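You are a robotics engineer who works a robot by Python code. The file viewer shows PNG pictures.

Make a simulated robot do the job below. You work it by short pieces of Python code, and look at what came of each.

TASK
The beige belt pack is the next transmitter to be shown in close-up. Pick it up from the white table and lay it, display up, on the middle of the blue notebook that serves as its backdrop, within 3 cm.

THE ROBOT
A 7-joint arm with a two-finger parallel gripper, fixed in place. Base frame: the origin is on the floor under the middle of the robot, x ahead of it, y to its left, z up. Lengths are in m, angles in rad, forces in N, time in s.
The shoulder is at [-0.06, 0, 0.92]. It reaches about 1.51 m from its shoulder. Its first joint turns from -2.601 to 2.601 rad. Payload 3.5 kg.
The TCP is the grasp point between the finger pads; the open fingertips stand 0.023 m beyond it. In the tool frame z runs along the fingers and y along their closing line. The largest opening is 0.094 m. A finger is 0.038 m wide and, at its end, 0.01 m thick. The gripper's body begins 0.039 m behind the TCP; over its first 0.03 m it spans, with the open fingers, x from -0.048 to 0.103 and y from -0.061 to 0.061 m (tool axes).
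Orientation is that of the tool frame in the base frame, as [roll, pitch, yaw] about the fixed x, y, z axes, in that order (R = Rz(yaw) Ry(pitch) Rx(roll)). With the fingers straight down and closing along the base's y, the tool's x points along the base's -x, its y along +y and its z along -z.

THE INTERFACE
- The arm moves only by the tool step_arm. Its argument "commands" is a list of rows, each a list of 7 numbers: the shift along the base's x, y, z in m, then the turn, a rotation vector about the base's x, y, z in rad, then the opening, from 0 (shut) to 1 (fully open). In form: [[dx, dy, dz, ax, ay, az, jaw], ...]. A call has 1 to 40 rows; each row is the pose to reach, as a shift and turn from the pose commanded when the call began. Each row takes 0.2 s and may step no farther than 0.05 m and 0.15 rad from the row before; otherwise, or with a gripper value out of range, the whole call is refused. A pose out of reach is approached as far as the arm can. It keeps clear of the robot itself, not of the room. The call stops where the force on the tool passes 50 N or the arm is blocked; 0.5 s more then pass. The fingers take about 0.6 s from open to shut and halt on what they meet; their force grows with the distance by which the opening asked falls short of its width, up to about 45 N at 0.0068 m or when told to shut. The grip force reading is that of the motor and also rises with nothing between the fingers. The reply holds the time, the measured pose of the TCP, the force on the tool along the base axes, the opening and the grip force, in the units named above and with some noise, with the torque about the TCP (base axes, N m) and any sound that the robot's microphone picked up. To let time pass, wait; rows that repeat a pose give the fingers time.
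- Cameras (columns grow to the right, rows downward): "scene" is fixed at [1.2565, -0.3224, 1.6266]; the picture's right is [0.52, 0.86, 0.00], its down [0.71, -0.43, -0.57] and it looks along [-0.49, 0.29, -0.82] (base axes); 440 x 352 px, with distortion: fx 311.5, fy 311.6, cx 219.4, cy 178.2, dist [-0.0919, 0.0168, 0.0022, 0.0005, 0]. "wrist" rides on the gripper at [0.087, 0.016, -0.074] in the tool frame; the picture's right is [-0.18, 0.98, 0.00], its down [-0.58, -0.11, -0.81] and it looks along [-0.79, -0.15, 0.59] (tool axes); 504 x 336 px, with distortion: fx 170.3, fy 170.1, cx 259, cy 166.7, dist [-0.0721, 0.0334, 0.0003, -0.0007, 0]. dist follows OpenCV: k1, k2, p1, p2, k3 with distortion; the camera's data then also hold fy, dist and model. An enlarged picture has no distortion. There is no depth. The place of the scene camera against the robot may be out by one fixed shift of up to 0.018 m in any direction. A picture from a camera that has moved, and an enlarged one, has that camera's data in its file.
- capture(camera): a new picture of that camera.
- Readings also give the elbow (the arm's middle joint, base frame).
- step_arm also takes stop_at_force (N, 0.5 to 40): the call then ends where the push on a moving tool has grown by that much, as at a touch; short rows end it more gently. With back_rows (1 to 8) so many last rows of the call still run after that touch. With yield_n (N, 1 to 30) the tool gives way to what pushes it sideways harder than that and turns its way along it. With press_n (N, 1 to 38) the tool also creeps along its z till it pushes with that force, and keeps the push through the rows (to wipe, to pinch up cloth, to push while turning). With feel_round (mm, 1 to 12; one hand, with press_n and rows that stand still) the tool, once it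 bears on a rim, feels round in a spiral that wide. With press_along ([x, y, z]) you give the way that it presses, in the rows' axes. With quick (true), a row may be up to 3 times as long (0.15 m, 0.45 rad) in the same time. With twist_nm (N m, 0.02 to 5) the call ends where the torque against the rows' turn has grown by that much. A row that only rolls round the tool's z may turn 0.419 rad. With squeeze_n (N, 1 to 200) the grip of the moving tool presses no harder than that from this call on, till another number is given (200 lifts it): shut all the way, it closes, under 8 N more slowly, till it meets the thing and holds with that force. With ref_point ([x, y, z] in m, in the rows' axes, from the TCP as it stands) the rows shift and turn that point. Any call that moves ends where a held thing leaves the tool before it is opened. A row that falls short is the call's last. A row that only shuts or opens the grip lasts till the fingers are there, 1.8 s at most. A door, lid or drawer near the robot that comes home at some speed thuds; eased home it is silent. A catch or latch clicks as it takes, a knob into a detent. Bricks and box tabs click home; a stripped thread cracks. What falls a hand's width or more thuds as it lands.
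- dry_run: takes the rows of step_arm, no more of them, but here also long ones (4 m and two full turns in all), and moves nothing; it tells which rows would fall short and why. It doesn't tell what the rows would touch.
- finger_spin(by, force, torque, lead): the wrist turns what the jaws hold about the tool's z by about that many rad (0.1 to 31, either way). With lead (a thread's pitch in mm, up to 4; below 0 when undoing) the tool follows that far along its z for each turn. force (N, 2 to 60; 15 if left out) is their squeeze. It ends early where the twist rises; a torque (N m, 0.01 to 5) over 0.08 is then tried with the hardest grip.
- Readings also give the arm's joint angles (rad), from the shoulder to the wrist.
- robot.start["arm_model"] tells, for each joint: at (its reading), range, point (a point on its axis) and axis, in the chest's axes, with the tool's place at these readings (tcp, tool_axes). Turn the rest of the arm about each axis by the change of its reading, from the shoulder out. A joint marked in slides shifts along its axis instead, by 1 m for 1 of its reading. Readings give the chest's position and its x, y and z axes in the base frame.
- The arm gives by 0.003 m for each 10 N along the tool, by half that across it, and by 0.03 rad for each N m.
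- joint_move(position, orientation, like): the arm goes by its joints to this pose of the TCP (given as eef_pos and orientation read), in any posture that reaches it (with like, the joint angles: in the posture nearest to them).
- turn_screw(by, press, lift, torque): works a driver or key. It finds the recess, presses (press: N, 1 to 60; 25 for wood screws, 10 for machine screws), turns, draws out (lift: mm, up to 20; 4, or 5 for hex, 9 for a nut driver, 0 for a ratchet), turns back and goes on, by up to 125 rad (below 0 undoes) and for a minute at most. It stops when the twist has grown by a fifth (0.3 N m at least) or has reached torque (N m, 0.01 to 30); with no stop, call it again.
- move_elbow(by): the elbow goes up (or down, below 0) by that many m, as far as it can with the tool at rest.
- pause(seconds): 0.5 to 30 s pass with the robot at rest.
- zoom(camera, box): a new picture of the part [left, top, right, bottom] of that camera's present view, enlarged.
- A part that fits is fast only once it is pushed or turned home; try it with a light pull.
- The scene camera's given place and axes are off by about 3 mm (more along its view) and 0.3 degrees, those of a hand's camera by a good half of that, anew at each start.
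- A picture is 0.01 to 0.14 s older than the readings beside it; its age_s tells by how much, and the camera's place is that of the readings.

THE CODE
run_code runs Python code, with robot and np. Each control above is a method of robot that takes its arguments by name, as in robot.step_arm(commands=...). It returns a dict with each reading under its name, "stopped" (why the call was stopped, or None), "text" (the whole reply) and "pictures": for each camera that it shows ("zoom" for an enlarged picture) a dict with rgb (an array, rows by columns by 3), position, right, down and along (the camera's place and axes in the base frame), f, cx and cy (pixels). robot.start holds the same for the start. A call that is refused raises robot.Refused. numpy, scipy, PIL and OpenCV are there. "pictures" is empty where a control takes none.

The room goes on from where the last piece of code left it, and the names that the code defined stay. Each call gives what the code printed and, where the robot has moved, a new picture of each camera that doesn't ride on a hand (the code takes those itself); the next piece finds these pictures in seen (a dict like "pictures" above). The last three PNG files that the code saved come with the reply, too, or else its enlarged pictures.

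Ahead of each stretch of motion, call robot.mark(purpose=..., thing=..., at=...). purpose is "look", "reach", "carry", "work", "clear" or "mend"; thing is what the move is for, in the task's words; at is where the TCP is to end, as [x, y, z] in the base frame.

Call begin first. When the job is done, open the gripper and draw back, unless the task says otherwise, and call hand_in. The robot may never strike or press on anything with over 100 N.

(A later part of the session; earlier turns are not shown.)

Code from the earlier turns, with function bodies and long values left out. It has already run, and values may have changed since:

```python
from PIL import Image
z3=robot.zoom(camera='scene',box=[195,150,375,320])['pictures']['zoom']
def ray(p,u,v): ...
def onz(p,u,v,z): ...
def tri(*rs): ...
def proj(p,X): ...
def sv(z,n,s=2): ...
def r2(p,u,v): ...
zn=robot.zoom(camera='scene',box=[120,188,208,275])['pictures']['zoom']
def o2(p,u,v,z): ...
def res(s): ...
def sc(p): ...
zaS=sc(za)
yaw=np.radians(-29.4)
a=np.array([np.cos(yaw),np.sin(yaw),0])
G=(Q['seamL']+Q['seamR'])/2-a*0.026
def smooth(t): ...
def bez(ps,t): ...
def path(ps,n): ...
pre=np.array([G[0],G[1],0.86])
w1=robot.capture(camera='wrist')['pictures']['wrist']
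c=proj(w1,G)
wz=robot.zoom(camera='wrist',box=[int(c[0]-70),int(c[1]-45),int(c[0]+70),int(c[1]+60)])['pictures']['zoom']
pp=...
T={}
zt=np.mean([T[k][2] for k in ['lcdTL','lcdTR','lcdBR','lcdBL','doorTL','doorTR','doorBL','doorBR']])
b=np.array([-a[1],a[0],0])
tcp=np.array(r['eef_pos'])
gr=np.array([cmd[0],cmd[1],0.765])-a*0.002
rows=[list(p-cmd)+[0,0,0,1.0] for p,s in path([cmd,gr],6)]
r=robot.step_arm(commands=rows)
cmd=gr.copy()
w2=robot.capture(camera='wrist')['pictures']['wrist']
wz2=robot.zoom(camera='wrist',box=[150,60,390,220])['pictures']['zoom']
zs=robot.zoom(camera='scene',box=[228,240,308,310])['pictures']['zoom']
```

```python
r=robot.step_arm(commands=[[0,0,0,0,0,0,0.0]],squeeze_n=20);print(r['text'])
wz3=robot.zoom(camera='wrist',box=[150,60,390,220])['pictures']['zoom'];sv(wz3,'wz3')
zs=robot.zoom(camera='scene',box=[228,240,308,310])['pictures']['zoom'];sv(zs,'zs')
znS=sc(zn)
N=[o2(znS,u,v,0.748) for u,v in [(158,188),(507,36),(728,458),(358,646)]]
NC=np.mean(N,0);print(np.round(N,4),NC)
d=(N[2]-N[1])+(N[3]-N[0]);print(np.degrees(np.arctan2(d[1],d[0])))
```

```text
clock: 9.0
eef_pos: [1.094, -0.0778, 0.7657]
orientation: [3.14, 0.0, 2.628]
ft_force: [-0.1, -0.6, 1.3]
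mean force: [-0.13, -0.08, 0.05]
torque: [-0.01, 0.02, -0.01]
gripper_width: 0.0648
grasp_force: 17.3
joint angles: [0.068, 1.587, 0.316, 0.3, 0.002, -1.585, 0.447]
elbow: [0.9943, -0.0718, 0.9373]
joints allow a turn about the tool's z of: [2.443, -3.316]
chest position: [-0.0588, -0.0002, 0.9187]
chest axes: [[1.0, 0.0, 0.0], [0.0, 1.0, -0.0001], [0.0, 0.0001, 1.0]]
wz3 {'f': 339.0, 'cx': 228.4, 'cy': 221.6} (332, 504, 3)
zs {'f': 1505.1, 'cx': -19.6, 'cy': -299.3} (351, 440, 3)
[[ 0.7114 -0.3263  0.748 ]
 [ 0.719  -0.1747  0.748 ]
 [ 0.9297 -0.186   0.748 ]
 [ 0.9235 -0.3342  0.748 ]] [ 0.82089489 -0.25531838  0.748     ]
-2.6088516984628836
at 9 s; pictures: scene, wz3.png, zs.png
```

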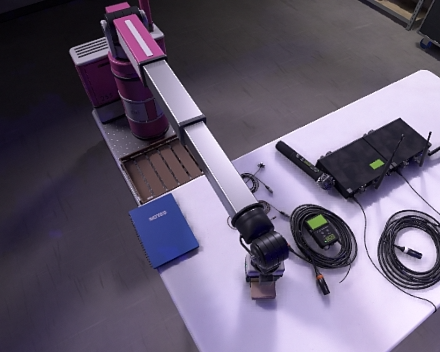

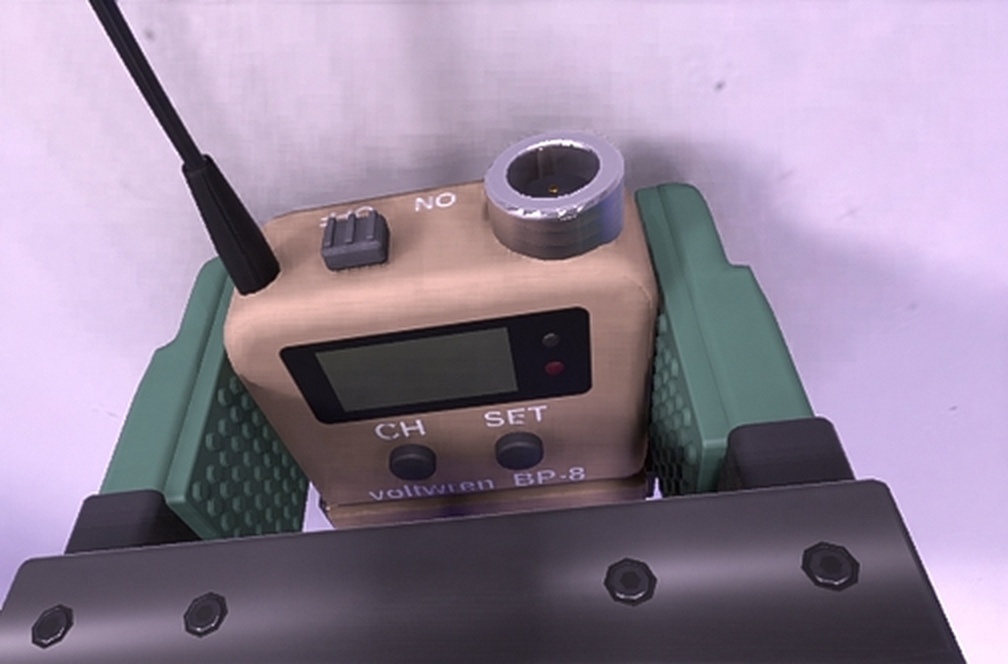

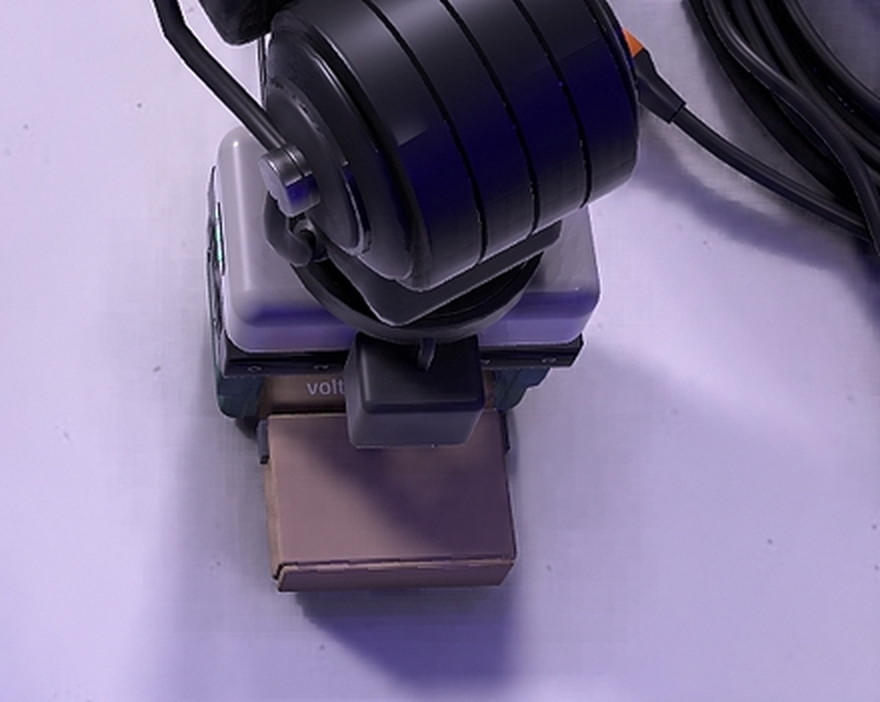

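```python
yaw2=np.radians(-2.6);a2=np.array([np.cos(yaw2),np.sin(yaw2),0])
pl=NC-0.021*a2; pl[2]=0.777
ab=pl+[0,0,0.016]
pts=path([cmd,cmd+[0,0,0.13],cmd+[0,0,0.13],ab+[0,0,0.10],ab+[0,0,0.10],ab],18)
rows=[list(p-cmd)+[0,0,(yaw2-yaw)*smooth(np.clip((s-0.12)/0.76,0,1)),0.0] for p,s in pts]
print(np.round(rows,3))
dr=robot.dry_run(commands=rows)['text'];print(dr)
if 'every row is in reach' in dr:
    robot.mark(purpose='carry',thing='beige belt pack',at=pl.tolist())
    r=robot.step_arm(commands=rows);print(r['text'])
    cmd=ab.copy()
    w4=robot.capture(camera='wrist')['pictures']['wrist'];sv(w4,'w4')
    wz4=robot.zoom(camera='wrist',box=[150,60,390,220])['pictures']['zoom'];sv(wz4,'wz4')
    zs=robot.zoom(camera='scene',box=[110,170,220,280])['pictures']['zoom'];sv(zs,'zs')
```

```text
[[-0.    -0.     0.012  0.     0.     0.     0.   ]
 [-0.    -0.     0.029  0.     0.     0.     0.   ]
 [-0.002 -0.001  0.051  0.     0.     0.     0.   ]
 [-0.009 -0.006  0.075  0.     0.     0.004  0.   ]
 [-0.026 -0.016  0.096  0.     0.     0.022  0.   ]
 [-0.051 -0.031  0.109  0.     0.     0.057  0.   ]
 [-0.078 -0.048  0.116  0.     0.     0.106  0.   ]
 [-0.108 -0.065  0.12   0.     0.     0.167  0.   ]
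 [-0.138 -0.084  0.122  0.     0.     0.234  0.   ]
 [-0.168 -0.102  0.122  0.     0.     0.301  0.   ]
 [-0.198 -0.12   0.12   0.     0.     0.362  0.   ]
 [-0.226 -0.137  0.116  0.     0.     0.411  0.   ]
 [-0.252 -0.153  0.109  0.     0.     0.446  0.   ]
 [-0.275 -0.166  0.097  0.     0.     0.464  0.   ]
 [-0.289 -0.175  0.078  0.     0.     0.468  0.   ]
 [-0.294 -0.178  0.057  0.     0.     0.468  0.   ]
 [-0.294 -0.178  0.04   0.     0.     0.468  0.   ]
 [-0.295 -0.178  0.028  0.     0.     0.468  0.   ]]
every row is in reach
clock: 13.1
eef_pos: [0.8007, -0.2573, 0.7946]
orientation: [3.138, -0.001, 3.093]
ft_force: [0.6, -0.7, -2.0]
torque: [-0.01, 0.04, 0.0]
gripper_width: 0.0648
grasp_force: 17.8
joint angles: [0.29, 1.623, 0.187, 0.173, 0.003, -1.625, -0.239]
elbow: [0.7056, -0.2311, 0.9629]
joints allow a turn about the tool's z of: [3.142, -2.618]
chest position: [-0.0589, -0.0005, 0.9187]
chest axes: [[1.0, -0.0001, 0.0001], [0.0001, 1.0, 0.0003], [-0.0001, -0.0003, 1.0]]
w4 {'f': 170.3, 'cx': 259.0, 'cy': 166.7} (336, 504, 3)
wz4 {'f': 339.0, 'cx': 228.4, 'cy': 221.6} (332, 504, 3)
zs {'f': 975.3, 'cx': 393.7, 'cy': 26.1} (351, 440, 3)
at 13 s; pictures: scene, w4.png, wz4.png, zs.png
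```

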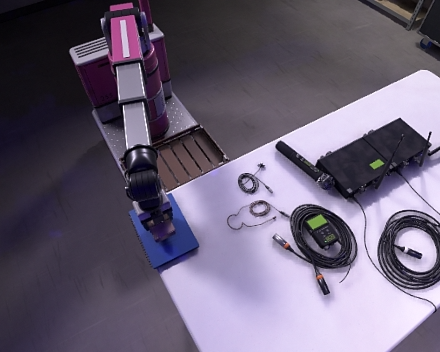

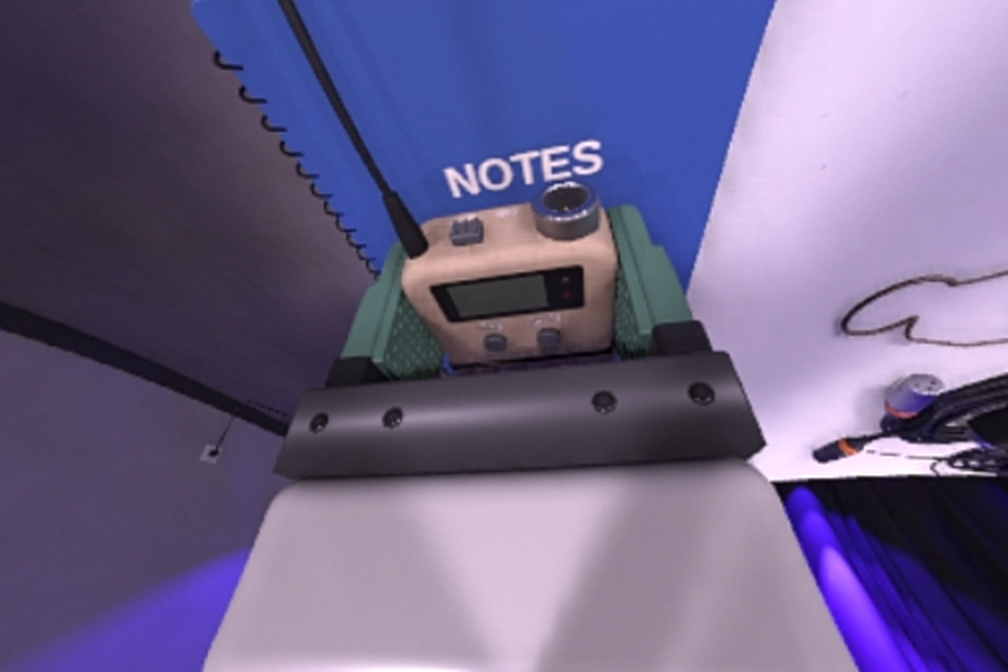

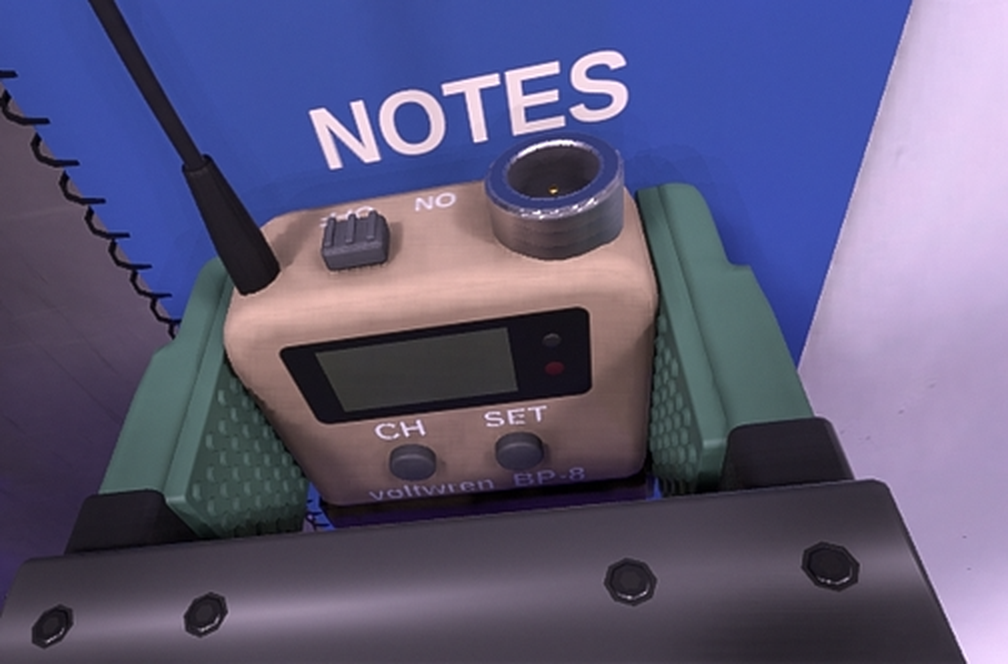

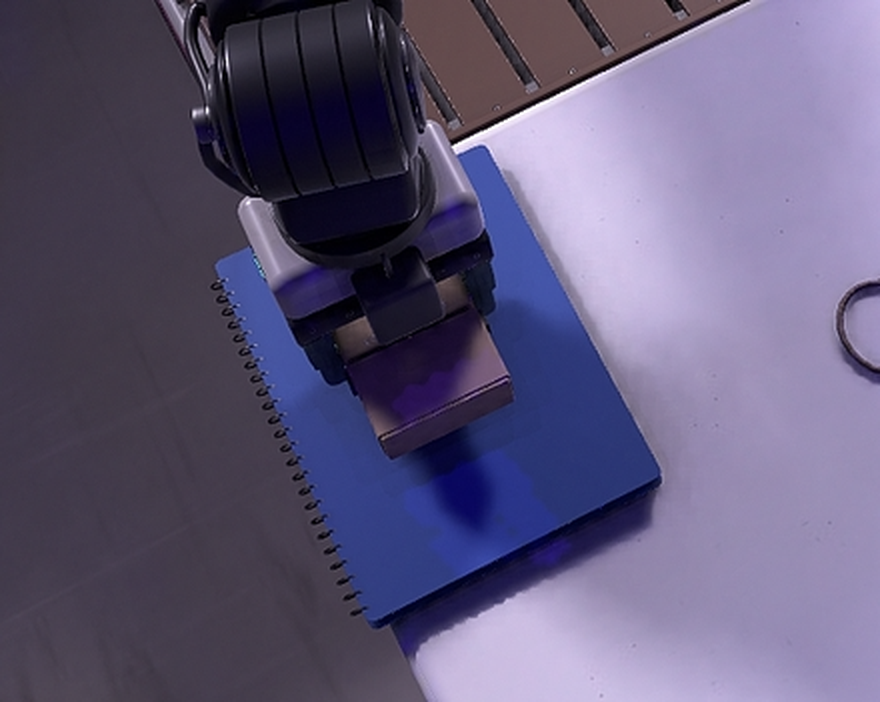

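```python
for k,s_,w_ in [('N bottom-left',(336,263),(331,168)),('N top-left',(325,238),(309,112)),('T top-left',(384,212),(441,84))]:
    X,e=tri(r2(znS,*s_),r2(wz4,*w_));print(k,X.round(4),np.round(e,4))
tcp=np.array(r['eef_pos']);b2=np.array([-a2[1],a2[0],0])
for k,(p_,u,v) in {'R1':(w4,775,3),'R2':(w4,690,285),'L1':(w4,192,10),'L2':(w4,300,165)}.items():
    X=o2(p_,u,v,0.748);print(k,X.round(4),round((X-tcp)@a2,4),round((X-tcp)@b2,4))
print(cmd,tcp)
```

```text
N bottom-left [ 0.7802 -0.2772  0.7489] [0.0017 0.0017]
N top-left [ 0.7686 -0.2765  0.75  ] [0.0017 0.0017]
T top-left [ 0.7696 -0.2522  0.7501] [0.0012 0.0012]
R1 [ 0.7484 -0.1741  0.748 ] -0.056 0.0808
R2 [ 0.8541 -0.1787  0.748 ] 0.0498 0.0809
L1 [ 0.7149 -0.3223  0.748 ] -0.0827 -0.0688
L2 [ 0.7547 -0.3257  0.748 ] -0.0429 -0.0704
[ 0.79991651 -0.25436575  0.793     ] [ 0.8007 -0.2573  0.7946]
at 13 s; pictures: none, as the robot has not moved
```

```python
robot.mark(purpose='carry',thing='beige belt pack',at=[float(cmd[0]),float(cmd[1]+0.004),0.778])
rows=[[0,0.002,-0.005,0,0,0,0],[0,0.004,-0.010,0,0,0,0],[0,0.004,-0.013,0,0,0,0],[0,0.004,-0.0155,0,0,0,0],[0,0.004,-0.018,0,0,0,0],[0,0.004,-0.020,0,0,0,0],[0,0.004,-0.022,0,0,0,0]]
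r=robot.step_arm(commands=rows,stop_at_force=3);print(r['text'],r['stopped'])
wz5=robot.zoom(camera='wrist',box=[150,60,390,220])['pictures']['zoom'];sv(wz5,'wz5')
zs=robot.zoom(camera='scene',box=[120,188,208,275])['pictures']['zoom'];sv(zs,'zs')
```

```text
clock: 14.8
eef_pos: [0.7994, -0.2514, 0.779]
orientation: [3.138, -0.001, 3.093]
ft_force: [0.2, 0.5, -0.5]
torque: [-0.01, -0.05, 0.0]
gripper_width: 0.0648
grasp_force: 17.8
joint angles: [0.286, 1.606, 0.185, 0.171, 0.003, -1.607, -0.234]
elbow: [0.7031, -0.2237, 0.9476]
joints allow a turn about the tool's z of: [3.142, -2.618]
chest position: [-0.0589, -0.0005, 0.9187]
chest axes: [[1.0, 0.0, 0.0002], [0.0, 1.0, 0.0002], [-0.0002, -0.0002, 1.0]]
stopped in row 6: the force on the tool changed by as much as was asked; the commanded pose now lies on the row's line, as far along as the tool got stopped in row 6: the force on the tool changed by as much as was asked; the commanded pose now lies on the row's line, as far along as the tool got
wz5 {'f': 339.0, 'cx': 228.4, 'cy': 221.6} (332, 504, 3)
zs {'f': 1233.8, 'cx': 442.8, 'cy': -38.8} (351, 440, 3)
at 15 s; pictures: scene, wz5.png, zs.png
```

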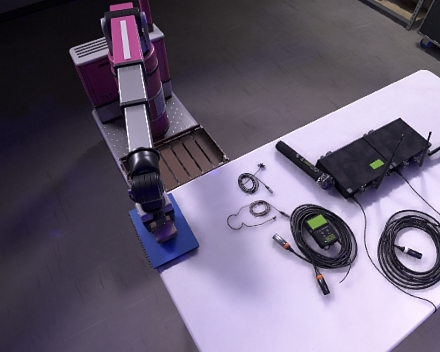

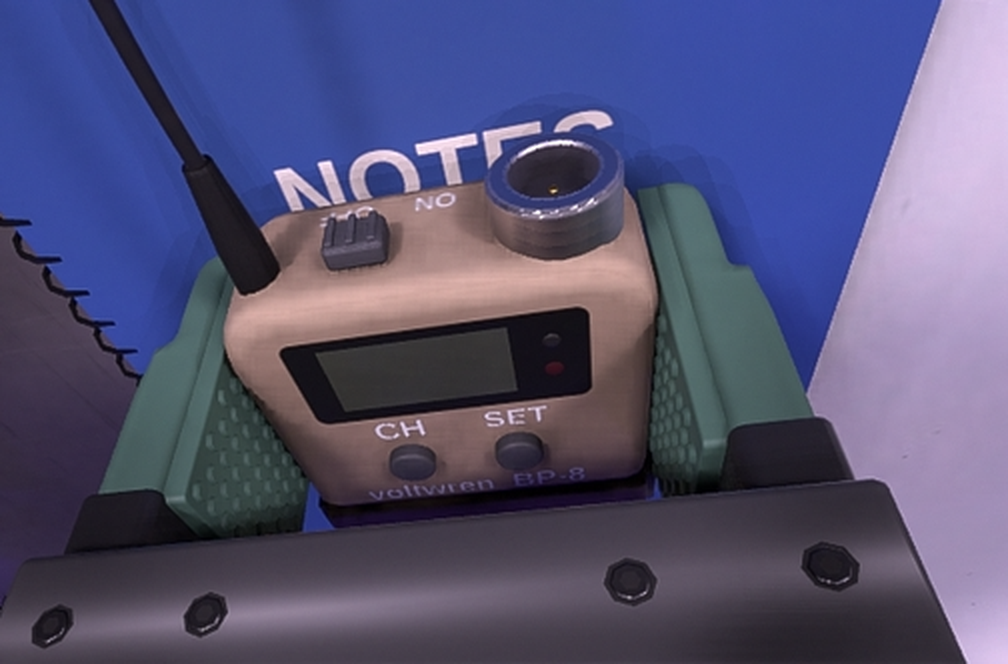

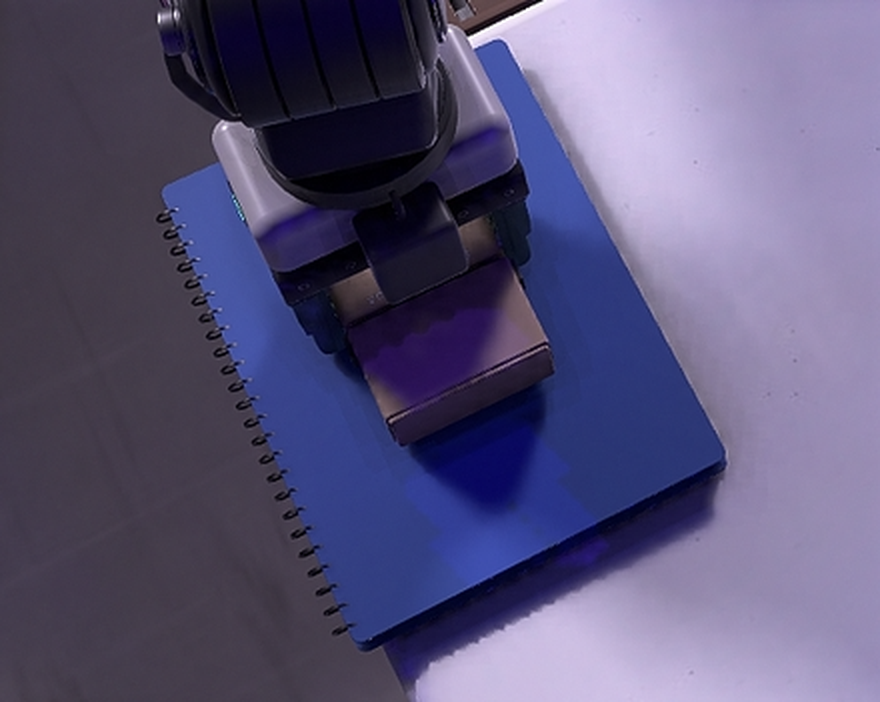

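```python
t=np.array(r['eef_pos'])
robot.mark(purpose='clear',thing='beige belt pack',at=[float(t[0]),float(t[1]),float(t[2]+0.16)])
rows=[[0,0,0,0,0,0,1.0]]+[list(p)+[0,0,0,1.0] for p,s in path([[0,0,0],[0,0,0.16]],7)]
r=robot.step_arm(commands=rows);print(r['text'])
w6=robot.capture(camera='wrist')['pictures']['wrist'];sv(w6,'w6')
wz6=robot.zoom(camera='wrist',box=[180,0,350,130])['pictures']['zoom'];sv(wz6,'wz6')
zs6=robot.zoom(camera='scene',box=[120,188,208,275])['pictures']['zoom'];sv(zs6,'zs6')
```

```text
clock: 17.2
eef_pos: [0.8005, -0.2515, 0.9389]
orientation: [3.138, 0.0, 3.099]
ft_force: [-0.2, 0.1, -0.3]
torque: [0.0, 0.02, 0.0]
gripper_width: 0.0935
grasp_force: 0.1
joint angles: [0.284, 1.782, 0.194, 0.182, 0.003, -1.782, -0.241]
elbow: [0.7057, -0.2231, 1.0915]
joints allow a turn about the tool's z of: [3.142, -2.618]
chest position: [-0.059, -0.0005, 0.9187]
chest axes: [[1.0, 0.0, 0.0002], [0.0, 1.0, 0.0002], [-0.0002, -0.0002, 1.0]]
w6 {'f': 170.3, 'cx': 259.0, 'cy': 166.7} (336, 504, 3)
wz6 {'f': 412.5, 'cx': 236.5, 'cy': 421.0} (332, 504, 3)
zs6 {'f': 1233.8, 'cx': 442.8, 'cy': -38.8} (351, 440, 3)
at 17 s; pictures: scene, w6.png, wz6.png, zs6.png
```

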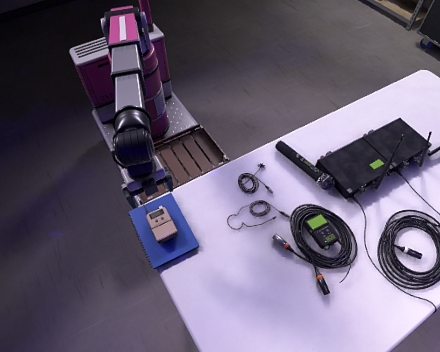

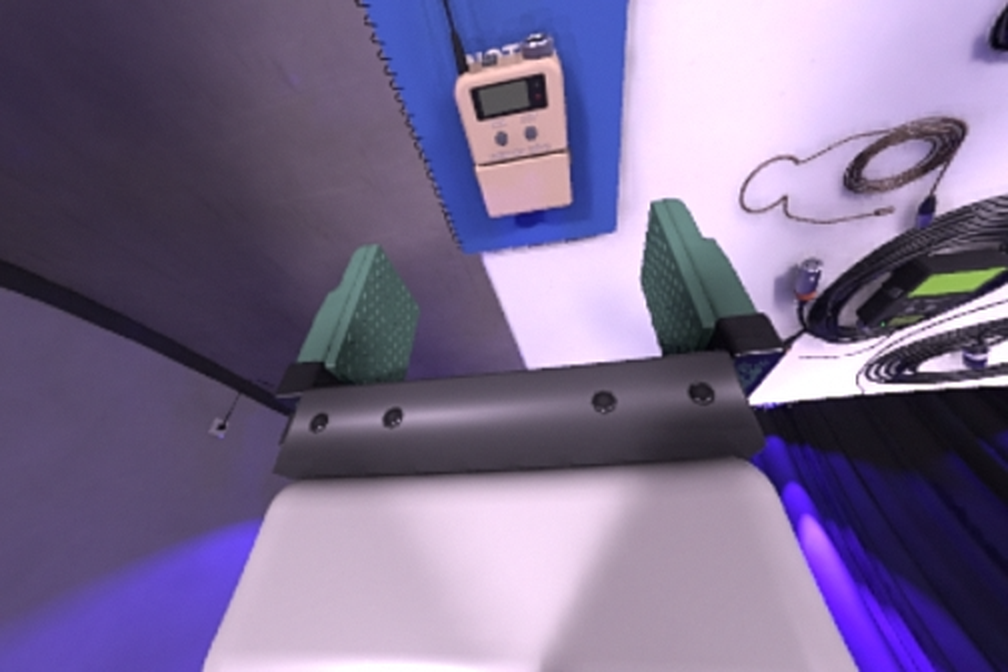

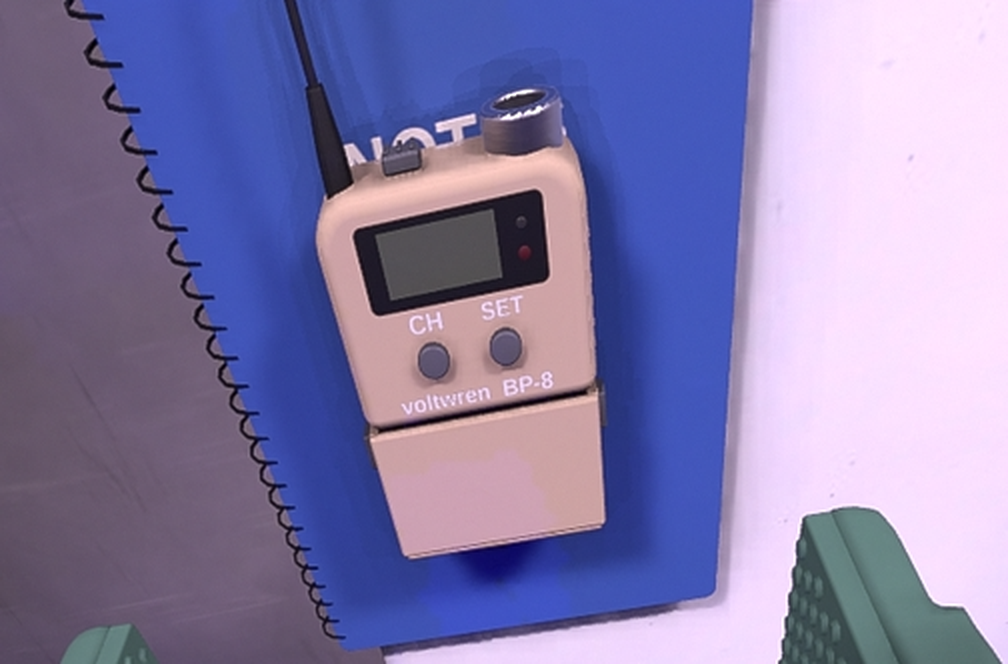

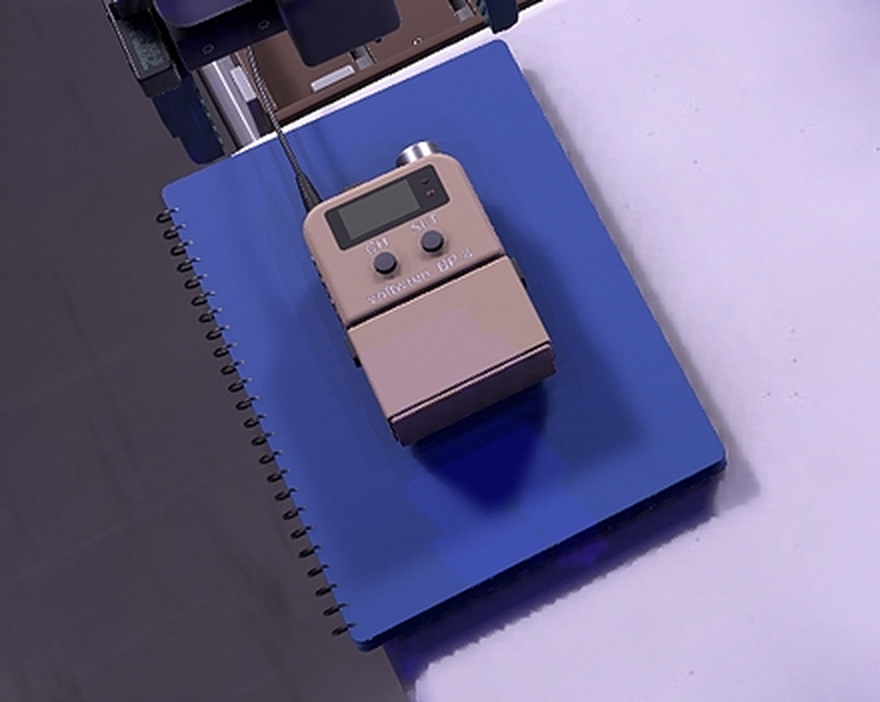

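```python
z6=sc(zs6)
C=[o2(z6,u,v,0.780) for u,v in [(300,212),(456,147),(550,342),(390,417)]]
print(np.round(C,4),np.mean(C,0),'offset',(np.mean(C,0)-NC)[:2].round(4))
z7=robot.zoom(camera='scene',box=[195,150,375,320])['pictures']['zoom']
Image.fromarray(np.hstack([z3['rgb'],z7['rgb']])).save('cmp.png')
```

```text
[[ 0.7697 -0.2833  0.78  ]
 [ 0.7748 -0.2197  0.78  ]
 [ 0.868  -0.2255  0.78  ]
 [ 0.8645 -0.2889  0.78  ]] [ 0.81925755 -0.25434208  0.78      ] offset [-0.0016  0.001 ]
at 17 s; pictures: cmp.png
```

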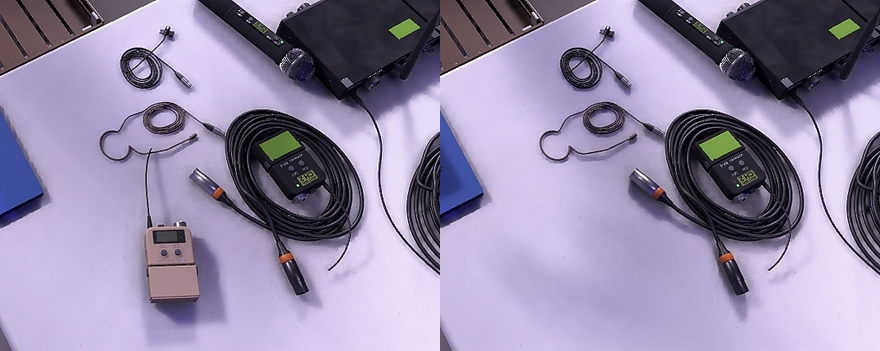

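Request:
hand_in()

```text
Handed in.
```

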